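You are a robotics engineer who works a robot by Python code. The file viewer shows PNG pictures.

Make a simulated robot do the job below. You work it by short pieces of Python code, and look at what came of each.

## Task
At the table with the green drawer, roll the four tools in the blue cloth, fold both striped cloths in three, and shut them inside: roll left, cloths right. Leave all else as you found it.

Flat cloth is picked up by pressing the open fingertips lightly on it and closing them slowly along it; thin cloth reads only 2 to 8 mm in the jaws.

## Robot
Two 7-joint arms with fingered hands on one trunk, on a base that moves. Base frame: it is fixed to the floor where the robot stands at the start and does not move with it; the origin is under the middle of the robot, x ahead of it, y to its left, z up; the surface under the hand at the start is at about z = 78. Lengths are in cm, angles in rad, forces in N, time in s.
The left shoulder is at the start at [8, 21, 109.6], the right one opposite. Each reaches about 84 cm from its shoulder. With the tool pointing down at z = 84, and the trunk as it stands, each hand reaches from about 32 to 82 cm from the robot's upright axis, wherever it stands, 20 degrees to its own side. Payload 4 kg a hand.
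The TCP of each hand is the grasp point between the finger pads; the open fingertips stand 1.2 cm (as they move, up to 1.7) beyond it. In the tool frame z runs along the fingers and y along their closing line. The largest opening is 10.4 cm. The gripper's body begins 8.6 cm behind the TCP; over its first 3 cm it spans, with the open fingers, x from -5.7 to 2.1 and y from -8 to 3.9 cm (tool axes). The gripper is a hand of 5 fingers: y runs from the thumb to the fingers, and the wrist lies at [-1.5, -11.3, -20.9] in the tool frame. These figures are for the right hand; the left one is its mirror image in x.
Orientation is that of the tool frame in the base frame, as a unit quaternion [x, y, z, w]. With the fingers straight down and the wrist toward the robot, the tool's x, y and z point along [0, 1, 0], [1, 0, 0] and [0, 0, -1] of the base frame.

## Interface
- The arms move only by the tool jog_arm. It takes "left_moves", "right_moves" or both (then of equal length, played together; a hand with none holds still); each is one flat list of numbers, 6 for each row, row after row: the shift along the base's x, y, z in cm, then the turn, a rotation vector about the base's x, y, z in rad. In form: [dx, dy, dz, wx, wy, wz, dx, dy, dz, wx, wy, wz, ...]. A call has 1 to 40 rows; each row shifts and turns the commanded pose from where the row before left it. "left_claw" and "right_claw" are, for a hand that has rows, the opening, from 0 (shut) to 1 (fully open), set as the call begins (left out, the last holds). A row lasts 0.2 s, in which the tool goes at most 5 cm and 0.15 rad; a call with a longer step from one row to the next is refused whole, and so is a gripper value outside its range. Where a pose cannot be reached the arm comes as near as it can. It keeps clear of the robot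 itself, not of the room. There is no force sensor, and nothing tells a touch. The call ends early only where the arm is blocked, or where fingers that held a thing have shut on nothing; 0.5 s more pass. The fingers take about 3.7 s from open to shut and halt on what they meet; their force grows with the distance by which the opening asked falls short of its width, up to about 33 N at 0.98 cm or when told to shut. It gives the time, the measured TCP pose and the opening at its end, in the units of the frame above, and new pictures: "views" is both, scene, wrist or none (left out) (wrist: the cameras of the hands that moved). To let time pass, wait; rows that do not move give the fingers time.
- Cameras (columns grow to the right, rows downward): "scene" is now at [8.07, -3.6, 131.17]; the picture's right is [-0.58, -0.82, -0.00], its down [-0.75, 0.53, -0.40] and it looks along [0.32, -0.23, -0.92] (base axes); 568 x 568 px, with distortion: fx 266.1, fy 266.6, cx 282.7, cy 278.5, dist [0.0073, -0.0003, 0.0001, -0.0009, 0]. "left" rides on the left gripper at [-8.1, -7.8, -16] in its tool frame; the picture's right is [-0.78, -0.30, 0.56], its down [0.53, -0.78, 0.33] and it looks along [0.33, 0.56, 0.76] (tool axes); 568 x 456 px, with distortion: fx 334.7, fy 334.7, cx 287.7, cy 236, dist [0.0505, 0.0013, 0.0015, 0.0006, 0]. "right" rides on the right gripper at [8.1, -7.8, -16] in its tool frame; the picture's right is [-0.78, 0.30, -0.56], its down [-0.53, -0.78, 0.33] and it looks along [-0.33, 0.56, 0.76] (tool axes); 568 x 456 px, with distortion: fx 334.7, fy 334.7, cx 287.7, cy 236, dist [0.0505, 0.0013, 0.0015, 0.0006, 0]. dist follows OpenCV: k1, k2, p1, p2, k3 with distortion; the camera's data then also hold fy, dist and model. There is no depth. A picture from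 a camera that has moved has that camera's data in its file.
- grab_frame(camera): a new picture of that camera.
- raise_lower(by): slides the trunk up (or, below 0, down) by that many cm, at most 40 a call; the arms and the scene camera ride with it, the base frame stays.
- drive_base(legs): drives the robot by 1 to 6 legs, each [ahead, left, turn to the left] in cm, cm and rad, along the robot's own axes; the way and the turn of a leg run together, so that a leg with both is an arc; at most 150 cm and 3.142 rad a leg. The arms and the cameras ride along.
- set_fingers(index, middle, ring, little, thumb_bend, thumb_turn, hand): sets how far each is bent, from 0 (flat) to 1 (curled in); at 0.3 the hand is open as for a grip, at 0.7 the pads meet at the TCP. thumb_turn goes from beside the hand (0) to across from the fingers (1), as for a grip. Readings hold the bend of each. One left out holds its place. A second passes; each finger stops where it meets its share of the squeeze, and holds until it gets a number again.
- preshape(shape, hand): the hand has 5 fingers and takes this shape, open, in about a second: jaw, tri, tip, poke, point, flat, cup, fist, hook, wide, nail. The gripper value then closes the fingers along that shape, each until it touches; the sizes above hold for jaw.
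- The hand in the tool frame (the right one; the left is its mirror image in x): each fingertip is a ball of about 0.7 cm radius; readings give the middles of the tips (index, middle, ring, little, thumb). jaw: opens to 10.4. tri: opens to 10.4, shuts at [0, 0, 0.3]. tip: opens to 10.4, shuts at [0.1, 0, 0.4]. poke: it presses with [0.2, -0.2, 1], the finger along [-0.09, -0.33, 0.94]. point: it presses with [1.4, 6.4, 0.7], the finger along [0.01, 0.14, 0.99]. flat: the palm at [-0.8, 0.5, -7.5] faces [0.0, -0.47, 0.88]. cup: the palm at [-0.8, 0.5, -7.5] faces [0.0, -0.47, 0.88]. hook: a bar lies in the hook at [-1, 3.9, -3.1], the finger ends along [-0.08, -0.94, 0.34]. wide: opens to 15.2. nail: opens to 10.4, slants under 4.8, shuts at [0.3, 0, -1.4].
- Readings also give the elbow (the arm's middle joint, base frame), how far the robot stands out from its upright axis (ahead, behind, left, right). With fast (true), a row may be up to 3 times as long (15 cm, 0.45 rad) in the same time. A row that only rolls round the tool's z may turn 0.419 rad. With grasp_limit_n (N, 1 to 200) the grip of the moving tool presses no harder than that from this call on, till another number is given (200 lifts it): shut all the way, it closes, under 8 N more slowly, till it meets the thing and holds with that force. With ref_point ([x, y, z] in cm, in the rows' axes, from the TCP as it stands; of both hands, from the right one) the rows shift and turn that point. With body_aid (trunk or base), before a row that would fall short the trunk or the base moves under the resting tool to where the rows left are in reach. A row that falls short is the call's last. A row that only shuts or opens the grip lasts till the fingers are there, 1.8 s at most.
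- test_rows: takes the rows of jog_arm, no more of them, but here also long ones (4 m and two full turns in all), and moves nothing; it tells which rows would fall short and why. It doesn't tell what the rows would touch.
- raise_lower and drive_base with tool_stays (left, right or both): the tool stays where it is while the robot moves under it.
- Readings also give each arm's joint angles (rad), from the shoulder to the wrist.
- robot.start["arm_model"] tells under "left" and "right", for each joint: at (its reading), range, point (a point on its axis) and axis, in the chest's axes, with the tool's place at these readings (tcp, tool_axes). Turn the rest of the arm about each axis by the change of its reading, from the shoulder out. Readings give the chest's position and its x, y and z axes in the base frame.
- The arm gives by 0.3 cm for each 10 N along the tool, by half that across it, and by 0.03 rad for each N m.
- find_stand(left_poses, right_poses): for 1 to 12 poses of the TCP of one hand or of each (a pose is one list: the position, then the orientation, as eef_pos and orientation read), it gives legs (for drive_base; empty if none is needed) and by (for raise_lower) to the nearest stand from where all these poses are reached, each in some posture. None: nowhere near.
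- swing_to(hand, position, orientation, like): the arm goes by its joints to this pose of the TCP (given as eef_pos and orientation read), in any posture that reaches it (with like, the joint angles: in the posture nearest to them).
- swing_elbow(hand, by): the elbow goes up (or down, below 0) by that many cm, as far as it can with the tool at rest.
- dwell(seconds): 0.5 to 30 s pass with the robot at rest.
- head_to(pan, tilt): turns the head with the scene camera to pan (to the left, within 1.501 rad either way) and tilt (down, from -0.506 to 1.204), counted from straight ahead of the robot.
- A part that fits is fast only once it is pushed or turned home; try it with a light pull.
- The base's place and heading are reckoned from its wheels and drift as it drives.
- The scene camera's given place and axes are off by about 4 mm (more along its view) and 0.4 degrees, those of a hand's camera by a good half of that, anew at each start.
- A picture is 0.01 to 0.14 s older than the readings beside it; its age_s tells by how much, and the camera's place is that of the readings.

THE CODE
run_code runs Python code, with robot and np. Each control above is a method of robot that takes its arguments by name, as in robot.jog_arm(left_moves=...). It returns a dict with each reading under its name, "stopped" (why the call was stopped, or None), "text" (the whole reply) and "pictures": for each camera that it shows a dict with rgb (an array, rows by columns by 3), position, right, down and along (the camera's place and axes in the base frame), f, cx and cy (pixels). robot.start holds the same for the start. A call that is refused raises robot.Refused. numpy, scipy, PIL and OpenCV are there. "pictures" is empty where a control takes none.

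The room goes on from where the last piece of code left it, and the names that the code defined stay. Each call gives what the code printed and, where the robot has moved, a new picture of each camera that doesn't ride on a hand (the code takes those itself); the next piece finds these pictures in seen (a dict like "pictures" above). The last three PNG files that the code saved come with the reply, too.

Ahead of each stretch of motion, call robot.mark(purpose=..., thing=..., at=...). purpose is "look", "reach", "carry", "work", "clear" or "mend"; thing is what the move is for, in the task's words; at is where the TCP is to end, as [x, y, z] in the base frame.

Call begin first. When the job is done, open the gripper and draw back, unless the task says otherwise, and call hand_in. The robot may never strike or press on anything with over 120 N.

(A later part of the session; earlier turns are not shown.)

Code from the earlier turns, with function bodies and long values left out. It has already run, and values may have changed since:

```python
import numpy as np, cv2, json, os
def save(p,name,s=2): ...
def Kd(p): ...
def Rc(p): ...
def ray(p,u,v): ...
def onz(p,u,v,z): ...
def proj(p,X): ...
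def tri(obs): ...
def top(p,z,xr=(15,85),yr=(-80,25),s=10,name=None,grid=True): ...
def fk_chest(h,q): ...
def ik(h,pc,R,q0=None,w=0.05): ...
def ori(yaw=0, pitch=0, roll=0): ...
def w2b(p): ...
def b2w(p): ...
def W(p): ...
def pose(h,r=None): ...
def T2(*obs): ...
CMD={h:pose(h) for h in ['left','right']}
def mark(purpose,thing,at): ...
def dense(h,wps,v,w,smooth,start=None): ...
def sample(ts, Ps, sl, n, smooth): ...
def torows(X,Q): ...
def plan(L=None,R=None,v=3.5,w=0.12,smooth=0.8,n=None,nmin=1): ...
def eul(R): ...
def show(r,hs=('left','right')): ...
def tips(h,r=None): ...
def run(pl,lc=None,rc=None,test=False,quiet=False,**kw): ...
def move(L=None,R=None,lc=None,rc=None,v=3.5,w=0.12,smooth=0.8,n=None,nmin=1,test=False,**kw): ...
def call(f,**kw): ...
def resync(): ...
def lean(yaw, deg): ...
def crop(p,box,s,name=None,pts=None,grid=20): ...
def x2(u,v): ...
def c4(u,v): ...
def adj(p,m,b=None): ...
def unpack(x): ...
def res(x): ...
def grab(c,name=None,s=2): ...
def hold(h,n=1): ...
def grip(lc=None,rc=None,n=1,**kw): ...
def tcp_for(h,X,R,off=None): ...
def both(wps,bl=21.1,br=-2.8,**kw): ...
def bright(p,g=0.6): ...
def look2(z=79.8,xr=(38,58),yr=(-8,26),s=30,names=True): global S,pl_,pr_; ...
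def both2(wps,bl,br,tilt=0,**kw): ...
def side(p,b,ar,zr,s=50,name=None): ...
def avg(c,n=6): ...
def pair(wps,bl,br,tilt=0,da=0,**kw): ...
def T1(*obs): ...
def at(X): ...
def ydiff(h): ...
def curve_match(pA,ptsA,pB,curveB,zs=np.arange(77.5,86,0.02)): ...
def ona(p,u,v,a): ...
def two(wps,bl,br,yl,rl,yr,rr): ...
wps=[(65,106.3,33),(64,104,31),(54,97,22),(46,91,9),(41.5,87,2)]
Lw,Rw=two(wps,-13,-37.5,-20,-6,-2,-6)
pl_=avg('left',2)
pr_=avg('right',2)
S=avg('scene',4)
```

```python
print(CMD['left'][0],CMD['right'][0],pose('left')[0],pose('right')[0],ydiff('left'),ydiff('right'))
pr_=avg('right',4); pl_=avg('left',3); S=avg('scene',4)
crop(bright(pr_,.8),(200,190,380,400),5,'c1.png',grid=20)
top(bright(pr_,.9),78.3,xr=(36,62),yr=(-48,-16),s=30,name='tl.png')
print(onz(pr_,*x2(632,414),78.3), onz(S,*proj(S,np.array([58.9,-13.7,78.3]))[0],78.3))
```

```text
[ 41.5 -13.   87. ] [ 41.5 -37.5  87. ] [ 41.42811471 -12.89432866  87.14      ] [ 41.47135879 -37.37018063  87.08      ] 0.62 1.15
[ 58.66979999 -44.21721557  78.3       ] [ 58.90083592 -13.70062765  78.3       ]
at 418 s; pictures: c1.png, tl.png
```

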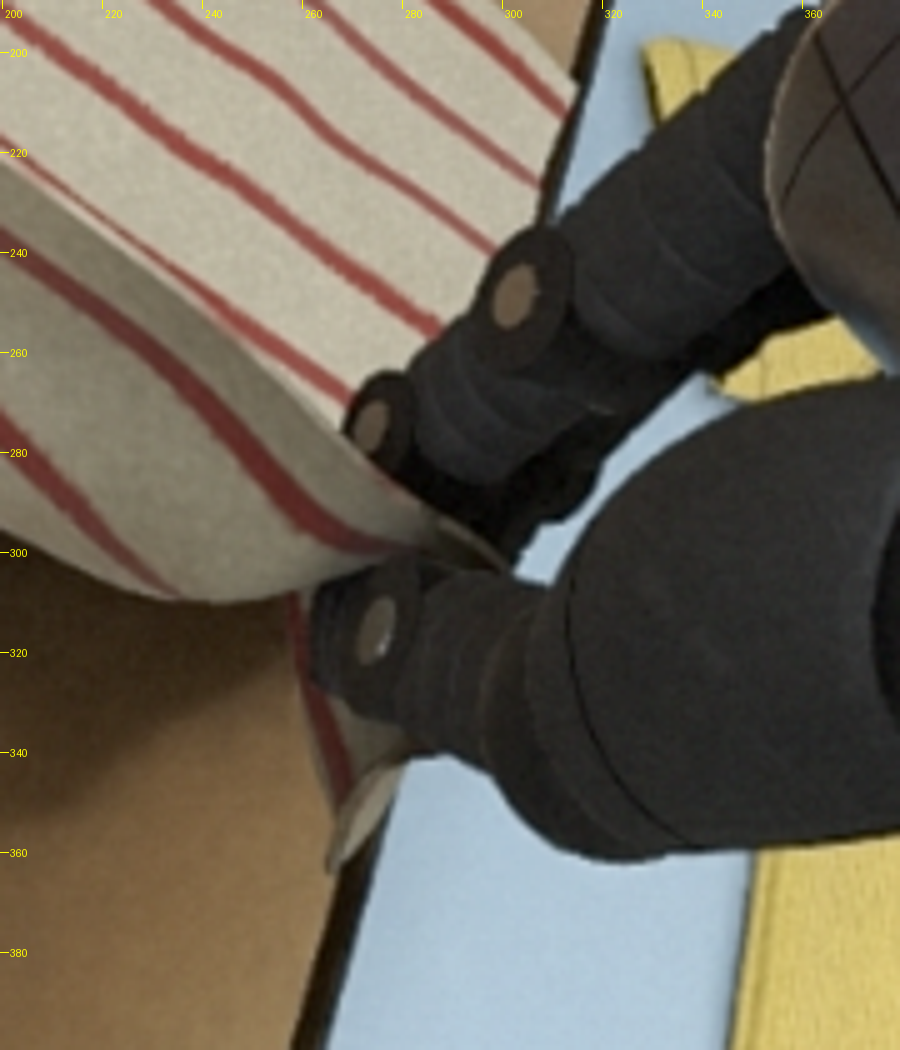

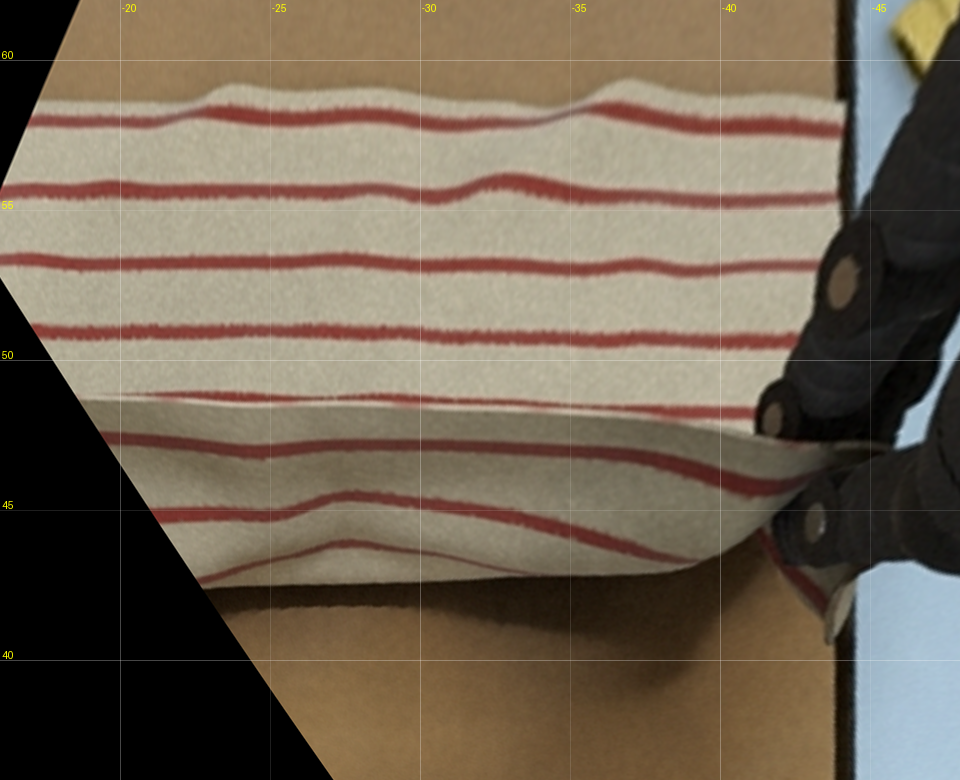

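```python
Lw=[((41.8,-13.2,86),ori(-18,-2,-5)),((44.6,-13.3,85.1),ori(-14,-10,-4)),((47.3,-13.4,82.8),ori(-10,-18,-3)),((48.6,-13.4,80.9),ori(-8,-22,-3))]
Rw=[((41.8,-37.5,86),ori(4,-2,-6)),((44.6,-37.5,85.1),ori(16,-9,-7)),((47.2,-37.5,82.8),ori(28,-15,-8)),((48.4,-37.5,81.2),ori(35,-18,-8))]
move(L=Lw,R=Rw,v=1.2,w=0.09,test=True)
mark('work','red striped cloth',(48.6,-13.4,80.9))
move(L=Lw,R=Rw,v=1.2,w=0.09,smooth=0.5)
pl_=avg('left',2); pr_=avg('right',2); S=avg('scene',4)
save(bright(pl_,.9),'left.png'); save(bright(pr_,.9),'right.png')
top(bright(S,.8),78.6,xr=(32,66),yr=(-48,-4),s=22,name='tl.png')
```

```text
11 rows: every row is in reach
left fingertips at the last pose, as now bent (base frame): [[40.9, -29.8, 80.6], [41.2, -28.0, 80.8], [44.3, -27.4, 87.1], [45.0, -26.4, 87.6], [40.5, -28.8, 80.9]]
right fingertips at the last pose, as now bent (base frame): [[32.6, -50.9, 80.7], [33.2, -52.5, 80.8], [34.8, -52.8, 87.9], [35.2, -53.8, 88.5], [31.9, -51.9, 81.2]]
left at [ 48.55 -13.28  81.02] cmd-err [-0.05  0.12  0.12] ypr [ -8.  -21.7  -2.8] rot-err 0.006 gap 0.0 tri elbow [20. -3. 92.] q [-0.09  0.23 -0.16  1.71  0.05 -1.67  0.13]
right at [ 48.43 -37.44  81.24] cmd-err [0.03 0.06 0.04] ypr [ 34.9 -18.   -7.6] rot-err 0.007 gap 0.0 tri elbow [ 19. -49.  92.] q [ 0.55  0.23 -0.88  1.79  0.14 -1.58 -0.25]
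t 420.8 stopped None chest [  6.9 -24.  121.6]
at 421 s; pictures: scene, left.png, right.png, tl.png
```

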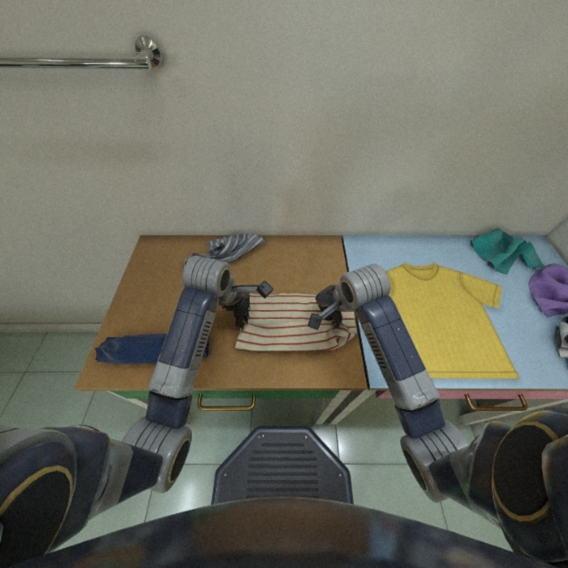

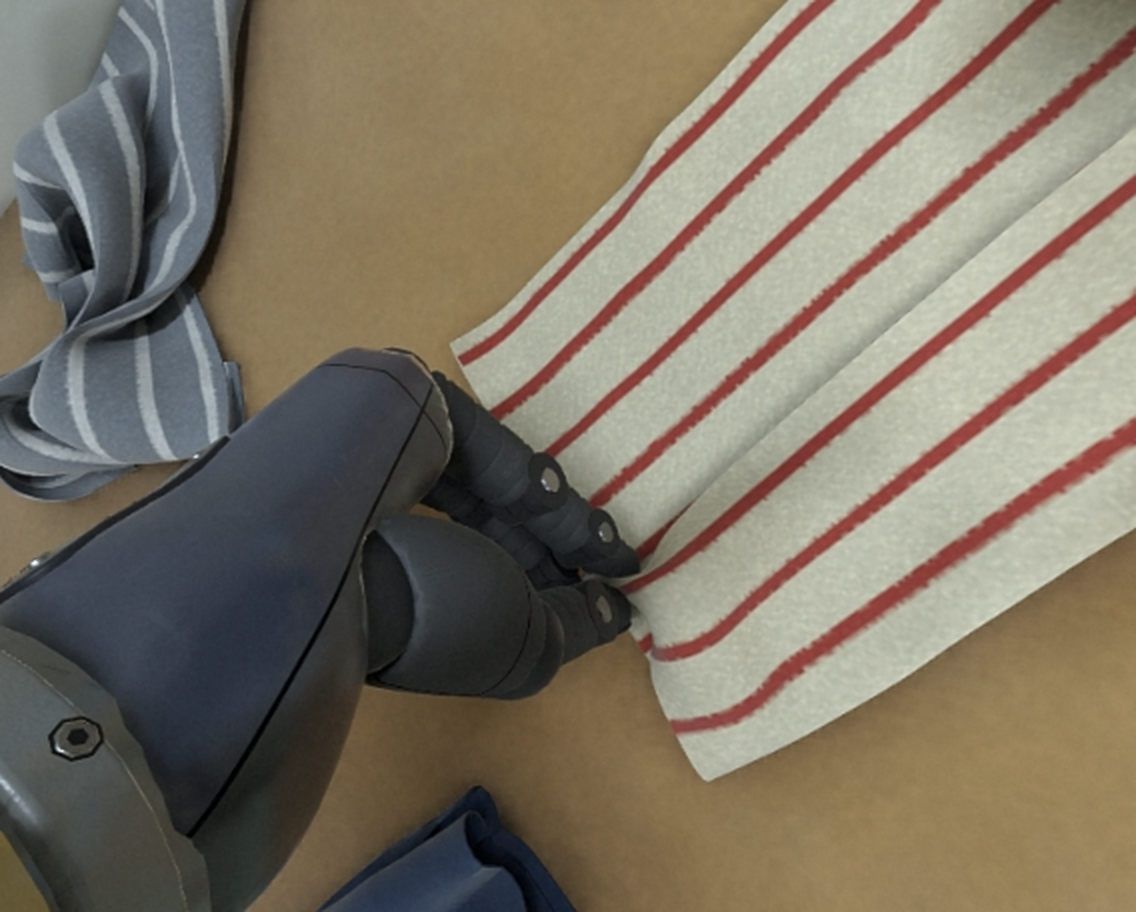

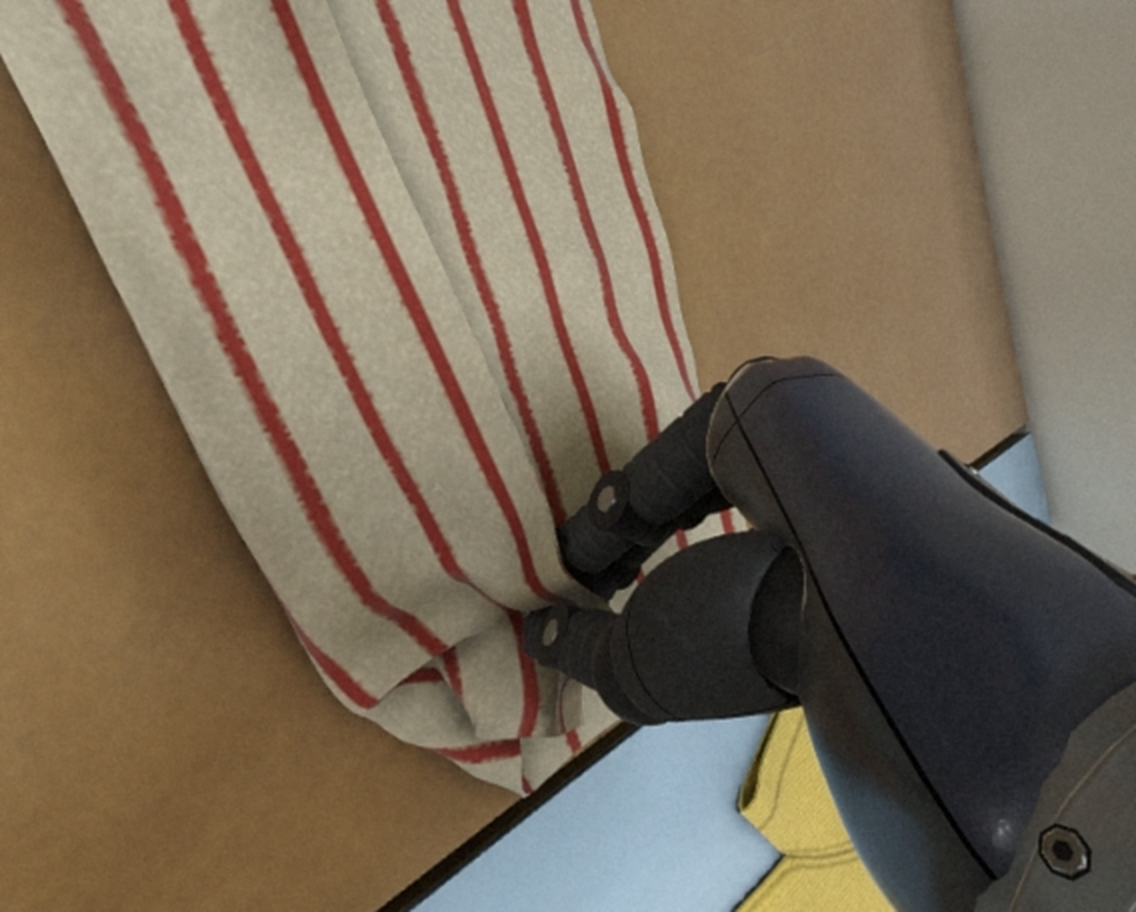

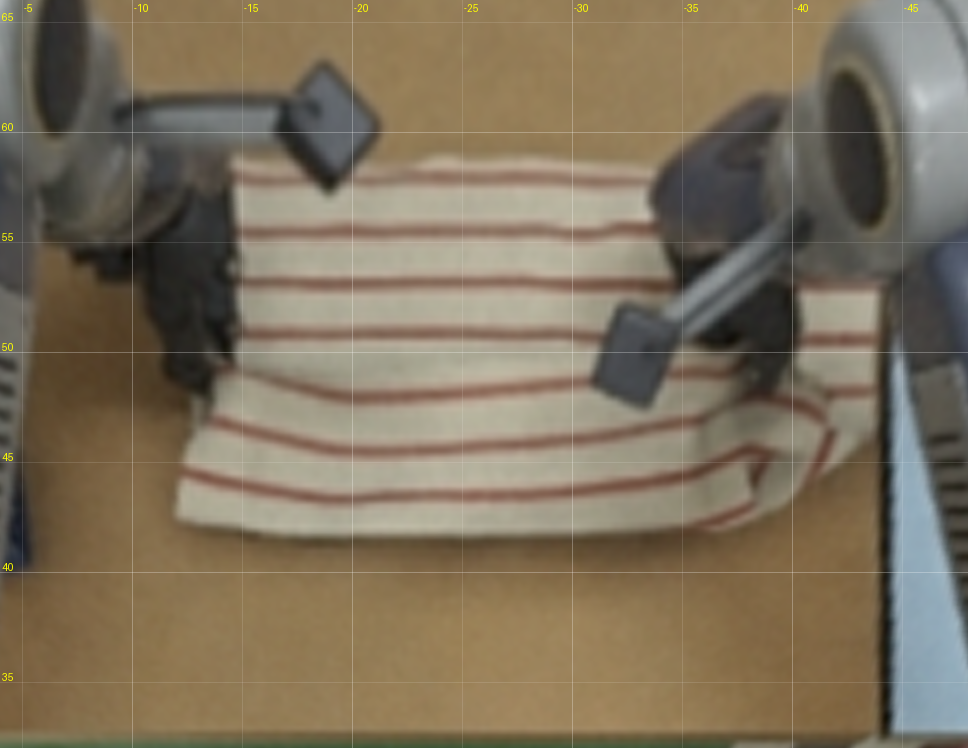

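```python
move(L=[((48.8,-13.3,79.9),ori(-8,-22,-3))],R=[((48.5,-37.5,80.1),ori(35,-18,-8))],v=0.7,smooth=0.4)
mark('clear','red striped cloth',(51,-38.5,85.5))
grip(lc=2.0,rc=2.0,n=4)
move(L=[((49.5,-12.8,82.5),ori(-8,-18,-3)),((54,-13,86),ori(-8,-5,-2))],R=[((49.2,-37.3,83),ori(30,-15,-6)),((50,-41,86.5),ori(10,-8,0))],v=1.8,smooth=0.5)
pl_=avg('left',2); pr_=avg('right',4); S=avg('scene',4)
save(bright(pr_,.9),'right.png')
top(bright(pr_,.8),78.8,xr=(38,56),yr=(-48,-28),s=45,name='c1.png')
top(bright(S,.8),78.6,xr=(32,66),yr=(-48,-4),s=22,name='tl.png')
```

```text
left at [ 48.73 -13.22  80.  ] cmd-err [-0.07  0.08  0.1 ] ypr [ -8.  -21.7  -2.8] rot-err 0.006 gap 0.0 tri elbow [19. -3. 92.] q [-0.08  0.22 -0.16  1.69  0.05 -1.63  0.12]
right at [ 48.54 -37.48  80.1 ] cmd-err [0.04 0.02 0.  ] ypr [ 34.8 -18.   -7.6] rot-err 0.007 gap 0.0 tri elbow [ 18. -49.  92.] q [ 0.55  0.21 -0.88  1.77  0.13 -1.54 -0.26]
t 422.0 stopped None chest [  6.9 -24.  121.6]
left at [ 48.73 -13.22  80.01] cmd-err [-0.07  0.08  0.11] ypr [ -8.  -21.7  -2.8] rot-err 0.006 gap 2.16 tri elbow [19. -3. 92.] q [-0.08  0.22 -0.16  1.69  0.05 -1.63  0.12]
right at [ 48.55 -37.46  80.13] cmd-err [0.05 0.04 0.03] ypr [ 34.8 -17.9  -7.6] rot-err 0.008 gap 2.12 tri elbow [ 18. -49.  92.] q [ 0.55  0.21 -0.88  1.77  0.13 -1.54 -0.26]
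t 423.9 stopped None chest [  6.9 -24.  121.6]
left at [ 54.   -12.88  86.14] cmd-err [-0.    0.12  0.14] ypr [-8.  -4.8 -1.9] rot-err 0.004 gap 2.16 tri elbow [20. -3. 92.] q [-0.07  0.24 -0.15  1.83  0.01 -1.5   0.11]
right at [ 50.1  -40.98  86.59] cmd-err [0.1  0.02 0.09] ypr [ 9.9 -7.9 -0.1] rot-err 0.003 gap 2.15 tri elbow [ 18. -49.  92.] q [ 0.61  0.2  -0.73  1.96  0.15 -1.6   0.01]
t 425.5 stopped None chest [  7.  -24.1 121.6]
at 425 s; pictures: scene, right.png, c1.png, tl.png
```

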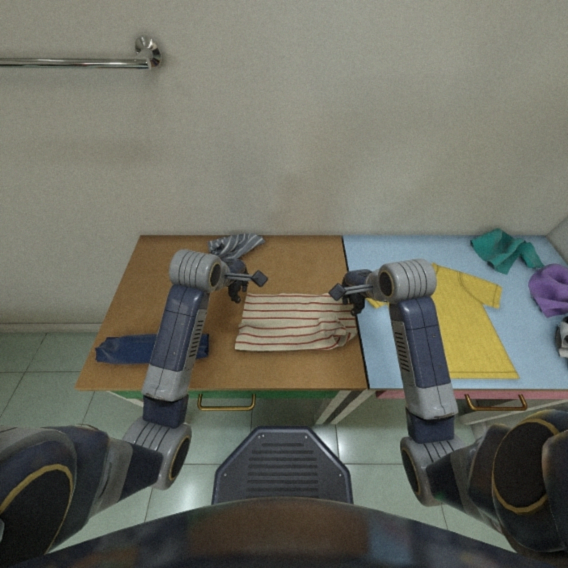

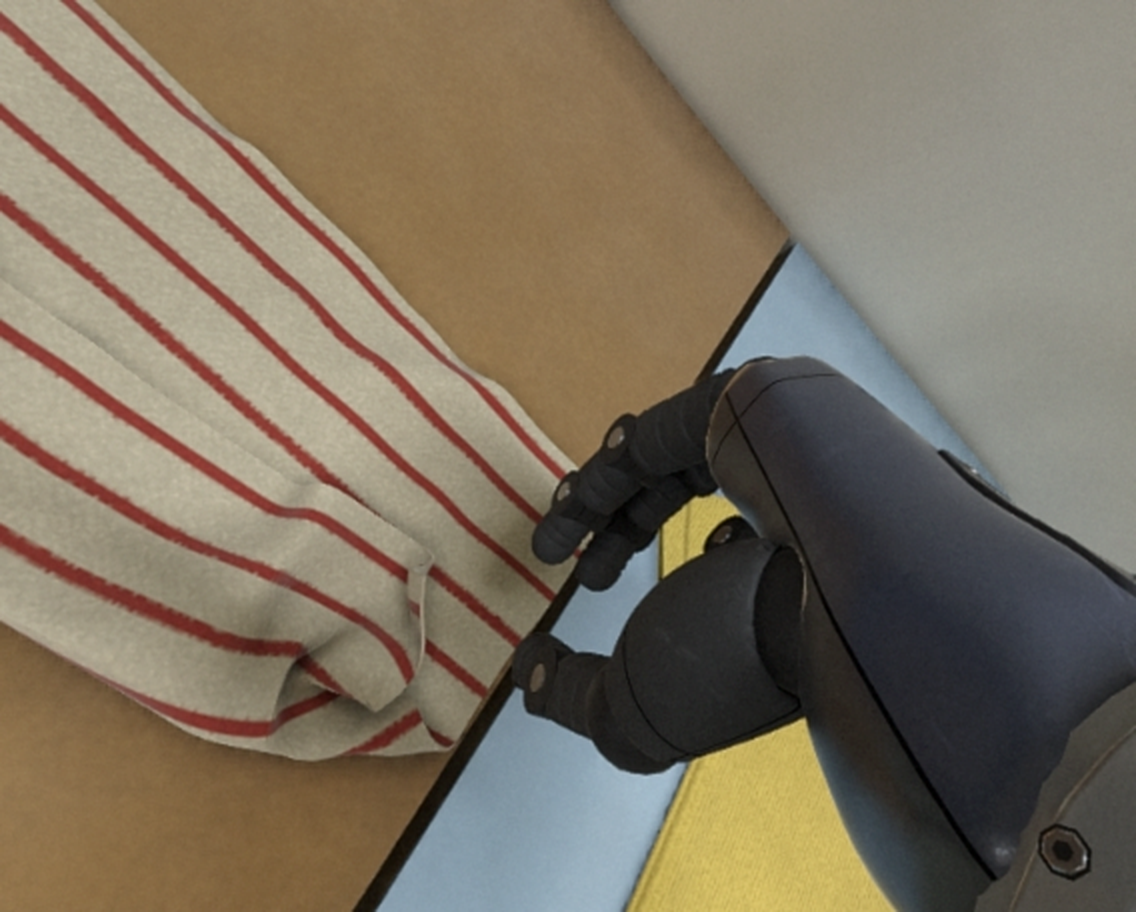

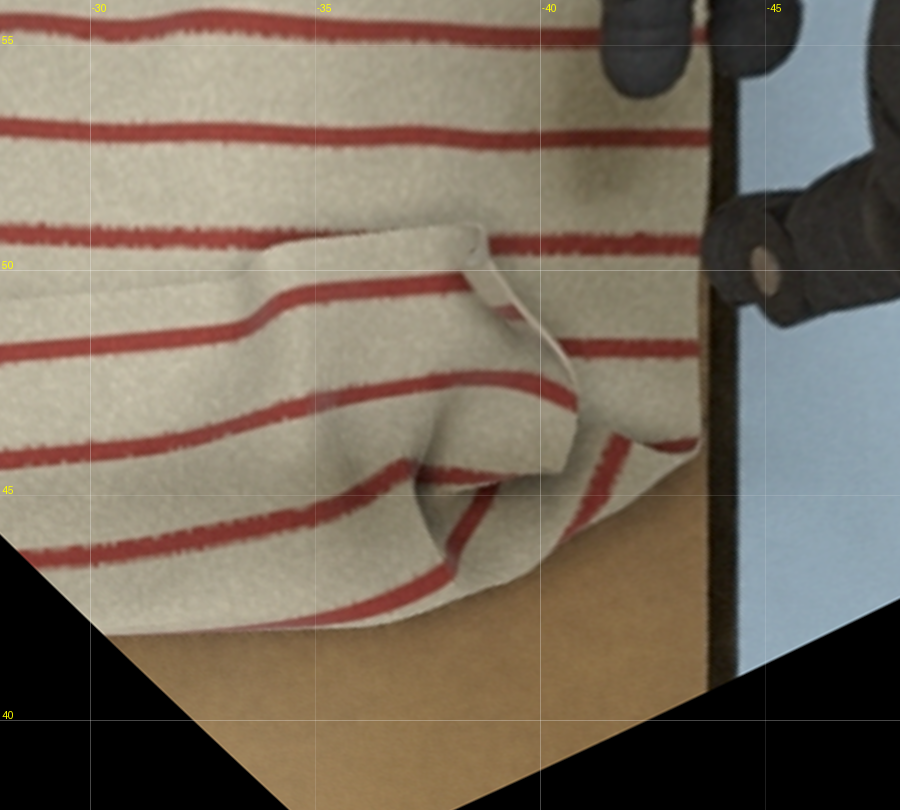

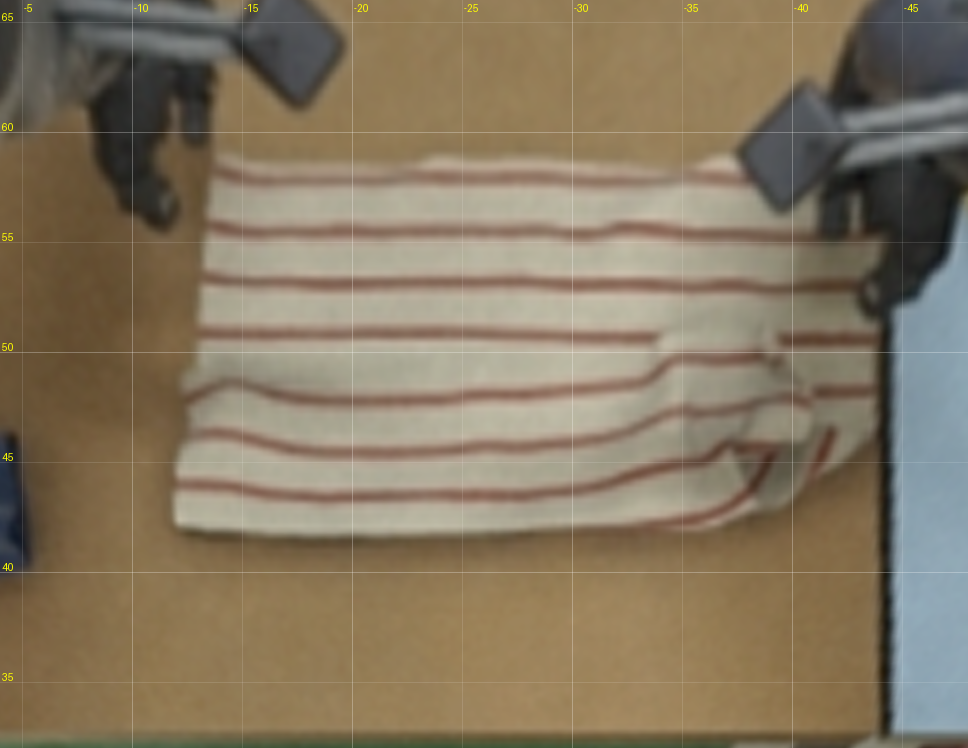

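```python
pr_=avg('right',8); pl_=avg('left',8); S=avg('scene',10)
print(proj(pl_,np.array([49,-39.5,80])), proj(S,np.array([49,-39.5,80])))
crop(bright(pr_,.9),(130,225,250,390),7,'c1.png',grid=10)
crop(bright(S,.9),(315,310,365,355),20,'c2.png',grid=5)
save(bright(pl_,.9),'left.png')
```

```text
[[904.10544461  39.67389907]] [[340.29223316 321.52950205]]
at 425 s; pictures: c1.png, c2.png, left.png
```

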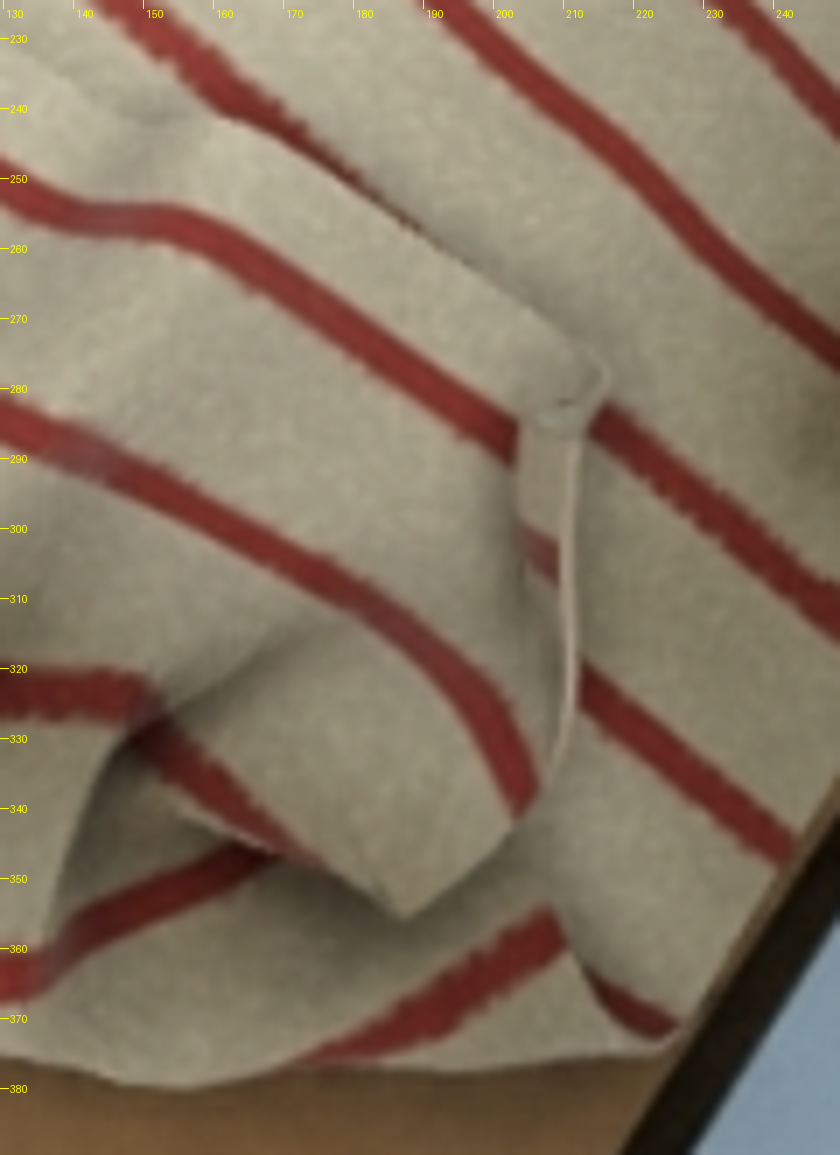

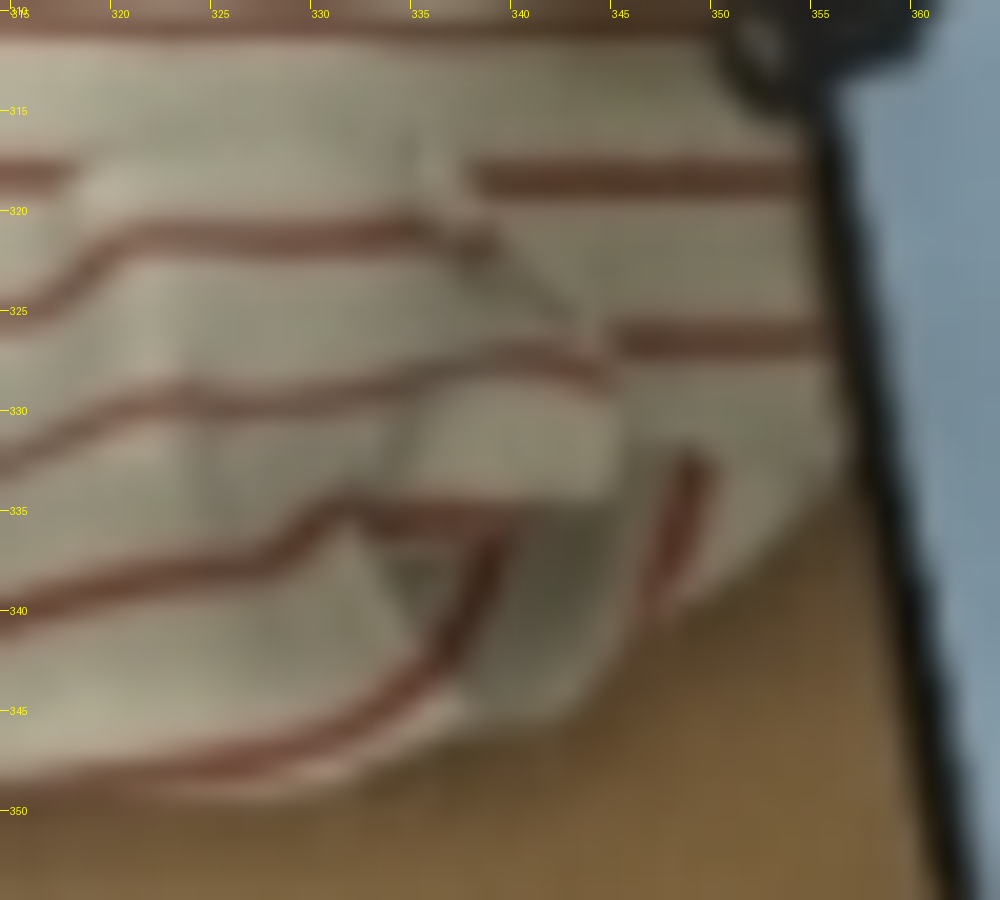

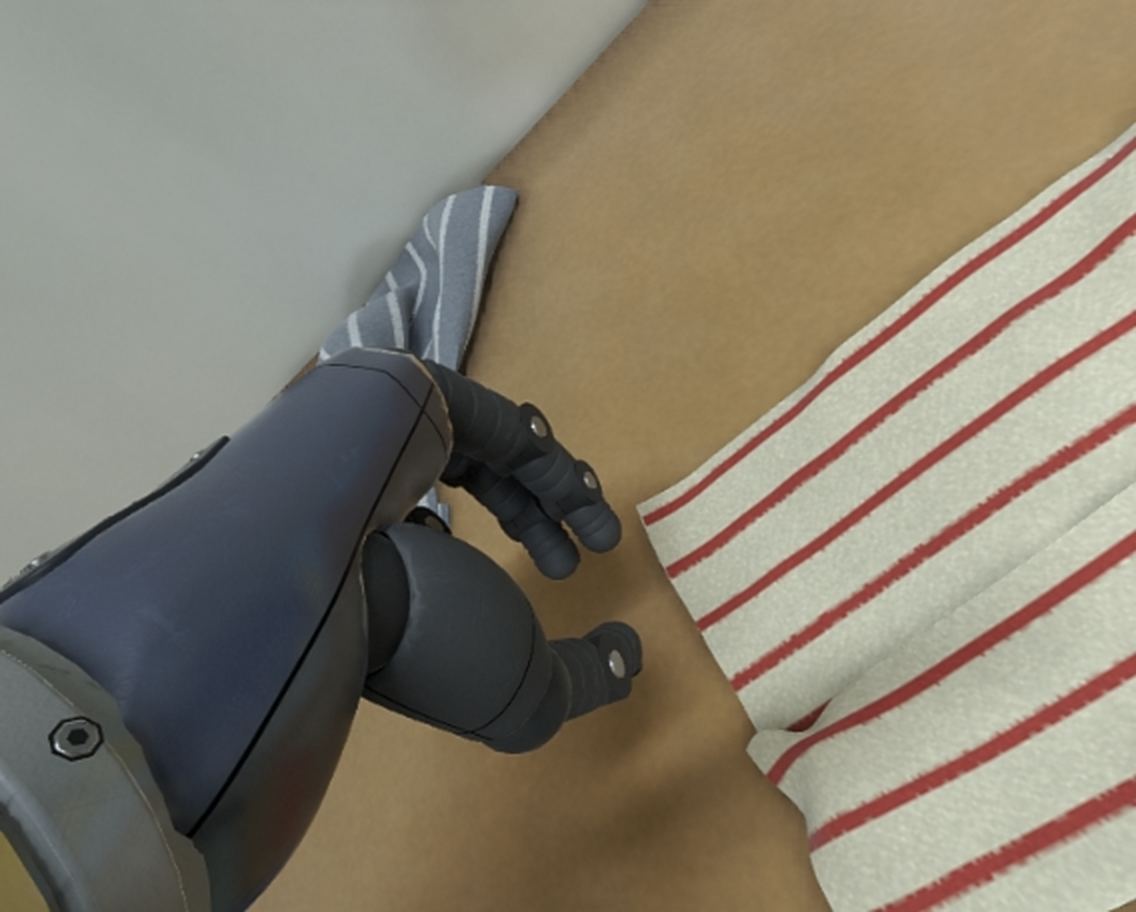

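```python
print(T1((pr_,211,287),(S,336,316.7)), T1((pr_,209.8,305),(S,339.2,321.6)), T1((pr_,205,340),(S,344.8,329)), T1((pr_,187,355.5),(S,344.3,334.5)))
print(T1((pr_,203,288),(S,335,321)), T1((pr_,150,325),(S,332,334.7)), T1((pr_,209,356),(S,349,332.3)))
print(pr_['position'],S['position'])
```

```text
(array([ 49.16, -38.03,  82.47]), [[-0.5, -0.5], [0.2, -0.0]]) (array([ 48.67, -39.1 ,  80.64]), [[-0.4, -0.4], [0.2, -0.0]]) (array([ 46.78, -40.4 ,  80.21]), [[-0.5, -0.4], [0.2, -0.0]]) (array([ 45.41, -40.13,  79.86]), [[-0.3, -0.2], [0.1, -0.0]])
(array([ 49.76, -38.37,  78.77]), [[0.1, 0.1], [-0.0, -0.0]]) (array([ 45.6 , -37.06,  79.28]), [[-0.0, -0.1], [0.0, -0.0]]) (array([ 46.27, -41.58,  79.3 ]), [[-0.3, -0.2], [0.1, -0.0]])
[ 43.14017414 -33.95447645 103.68205291] [ 17.58762262 -24.2314644  144.18140631]
at 425 s; pictures: none, as the robot has not moved
```

```python
RA=ori(-35,0,0)
mark('mend','red striped cloth',(49,-38.7,81))
move(R=[((49.1,-38.9,84.8),RA)],v=2,w=0.14,smooth=0.5)
pr_=grab('right'); A=crop(bright(pr_,.8),(150,200,370,420),4)
print(tips('right'))
print(proj(pr_,np.array([[49.16,-38.03,82.47],[48.67,-39.1,80.64],[49.76,-38.37,78.8]])))
A.save('c1.png')
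```

```text
right at [ 49.16 -38.9   84.84] cmd-err [ 0.06 -0.    0.04] ypr [-35.3   0.3   0. ] rot-err 0.006 gap 2.15 tri elbow [ 16. -47.  92.] q [ 0.35  0.11 -0.85  1.92 -0.5  -1.67  0.99]
t 427.3 stopped None chest [  6.9 -24.  121.6]
[[ 51.01 -39.09  84.43]
 [ 50.   -40.58  84.49]
 [ 47.1  -40.53  90.33]
 [ 46.32 -41.33  91.04]
 [ 47.66 -37.85  84.58]]
[[249.30437363 308.40371204]
 [251.64694124 318.34297632]
 [227.61187049 308.36986417]]
at 427 s; pictures: scene, c1.png
```

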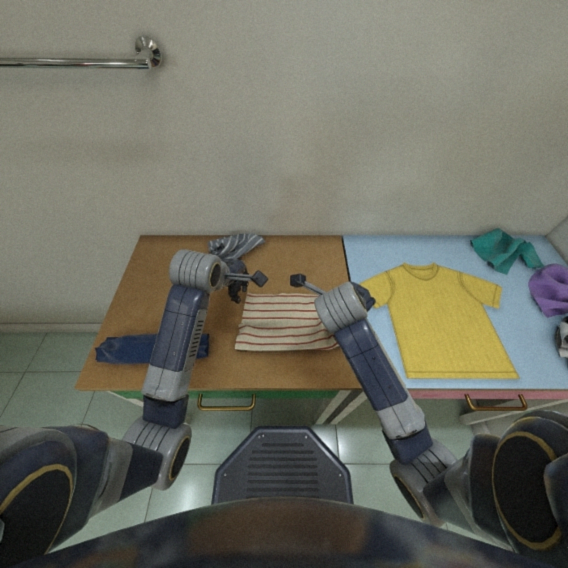

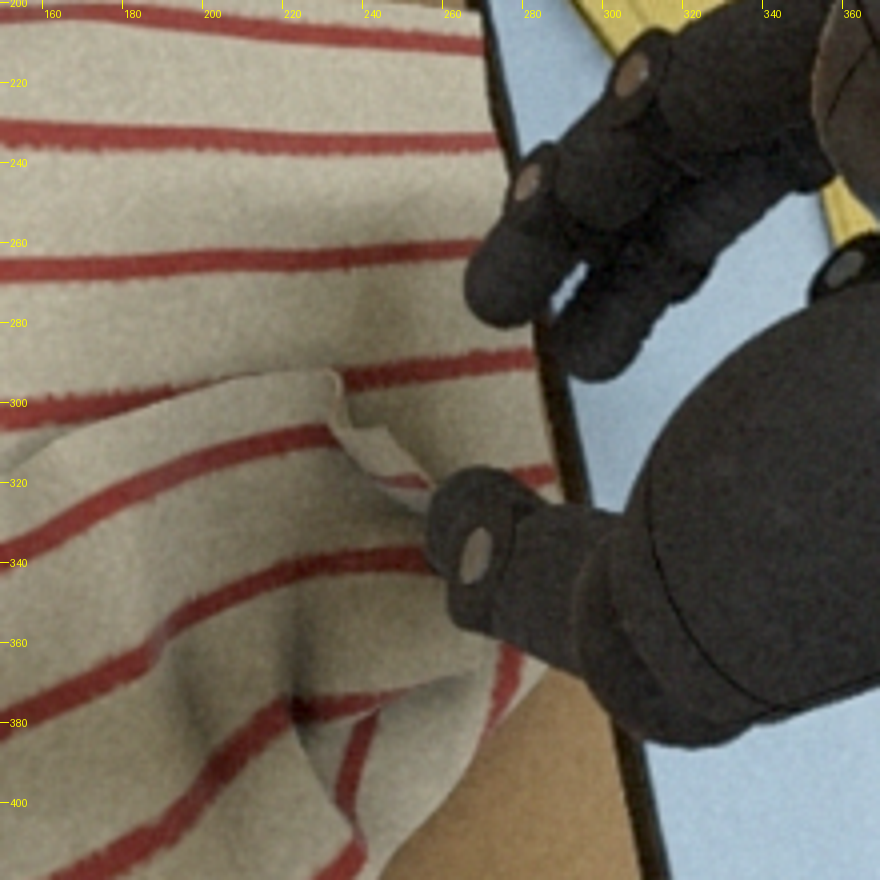

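```python
def ray_meet(c0,X0,p,u,v):
    c0=np.array(c0); d0=np.array(X0)-c0; c1=p['position']; d1=onz(p,u,v,78.)-c1
    t=np.linalg.lstsq(np.stack([d0,-d1],1),c1-c0,rcond=None)[0]; A=c0+t[0]*d0; B=c1+t[1]*d1
    return ((A+B)/2).round(2),np.linalg.norm(A-B).round(2)
c0=[43.14,-33.954,103.682]
print(ray_meet(c0,[49.16,-38.03,82.47],pr_,246,306.3),ray_meet(c0,[48.67,-39.1,80.64],pr_,256,320),ray_meet(c0,[49.76,-38.37,78.77],pr_,232,308))
```

```text
(array([ 49.36, -38.16,  81.83]), np.float64(0.05)) (array([ 48.46, -38.91,  81.51]), np.float64(0.0)) (array([ 49.59, -38.24,  79.66]), np.float64(0.13))
at 427 s; pictures: none, as the robot has not moved
```

```python
move(R=[((48.95,-38.7,81.0),RA)],v=1.2,smooth=0.5)
grip(rc=0,n=7,grasp_limit_n=7)
print(ydiff('right'))
pr_=grab('right'); crop(bright(pr_,.8),(150,200,370,420),4,'c1.png')
move(R=[((47.5,-40.6,84.5),ori(-24,0,8)),((45,-42.2,87.6),ori(-10,0,18))],v=1.2,smooth=0.5)
print(ydiff('right'))
pr_=avg('right',2); S=avg('scene',4)
save(bright(pr_,.9),'right.png')
top(bright(S,.8),78.6,xr=(32,66),yr=(-48,-4),s=22,name='tl.png')
```

```text
right at [ 48.99 -38.68  81.09] cmd-err [0.04 0.02 0.09] ypr [-35.    0.1  -0. ] rot-err 0.002 gap 2.15 tri elbow [ 13. -46.  92.] q [ 0.37  0.02 -0.84  1.84 -0.55 -1.52  1.01]
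t 428.8 stopped None chest [  6.9 -24.  121.6]
right at [ 48.97 -38.66  81.04] cmd-err [0.02 0.04 0.04] ypr [-35.    0.1  -0. ] rot-err 0.002 gap 0.0 tri elbow [ 13. -46.  92.] q [ 0.37  0.02 -0.84  1.84 -0.55 -1.52  1.02]
t 431.7 stopped None chest [  6.9 -24.  121.6]
0.78
right at [ 45.02 -42.17  87.72] cmd-err [0.02 0.03 0.12] ypr [-10.2  -0.2  17.9] rot-err 0.005 gap 0.0 tri elbow [  7. -40.  93.] q [ 0.67 -0.25 -0.44  2.22  0.21 -1.36  0.03]
t 433.8 stopped None chest [  6.9 -24.  121.7]
0.86
at 434 s; pictures: scene, c1.png, right.png, tl.png
```

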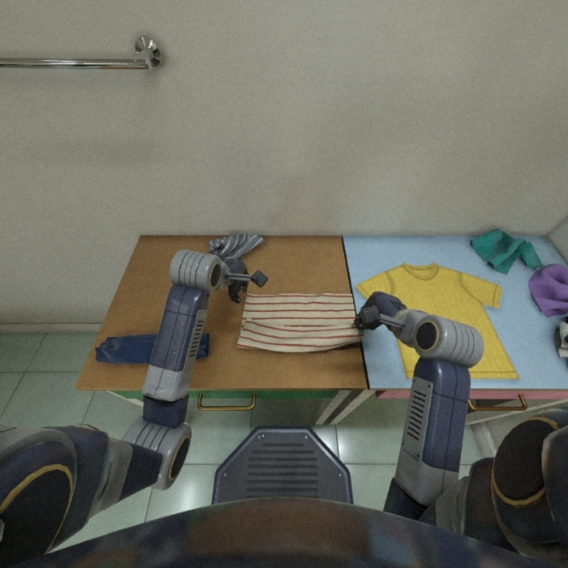

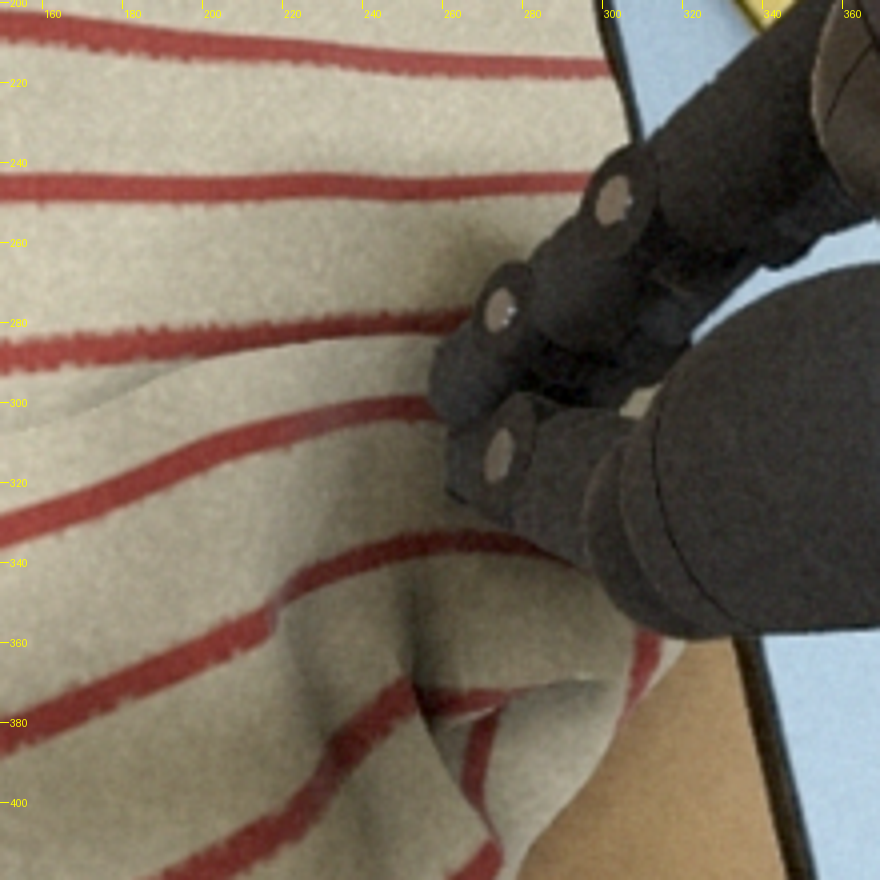

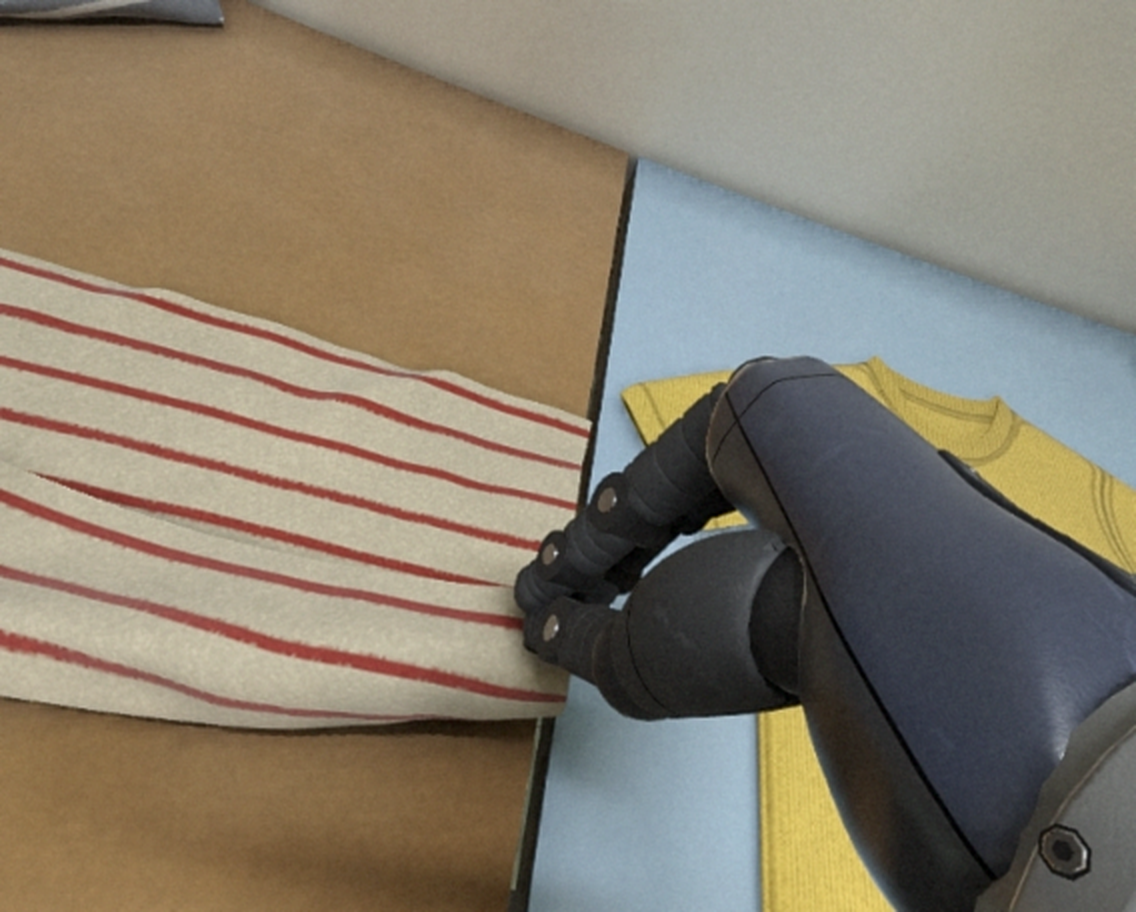

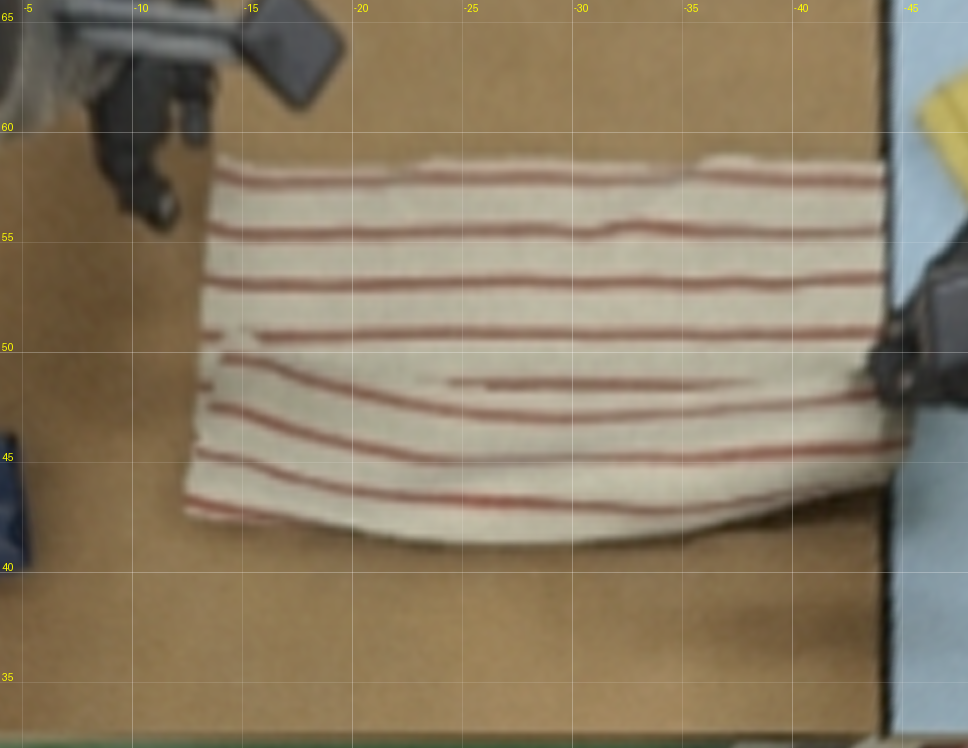

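```python
move(R=[((43.3,-42.2,85.2),ori(-4,-4,15)),((46,-42.4,83.4),ori(0,-14,10)),((48.5,-42.5,80.2),ori(2,-22,5))],v=1.1,w=0.1,smooth=0.5)
pr_=avg('right',2); S=avg('scene',4)
save(bright(pr_,.9),'right.png')
top(bright(S,.8),78.6,xr=(32,66),yr=(-48,-4),s=22,name='tl.png')
```

```text
right at [ 48.57 -42.46  80.28] cmd-err [0.07 0.04 0.08] ypr [  1.8 -22.    5.2] rot-err 0.005 gap 0.0 tri elbow [ 18. -48.  92.] q [ 0.5   0.21 -0.54  1.73  0.19 -1.64  0.06]
t 436.5 stopped None chest [  7.  -24.1 121.7]
at 436 s; pictures: scene, right.png, tl.png
```

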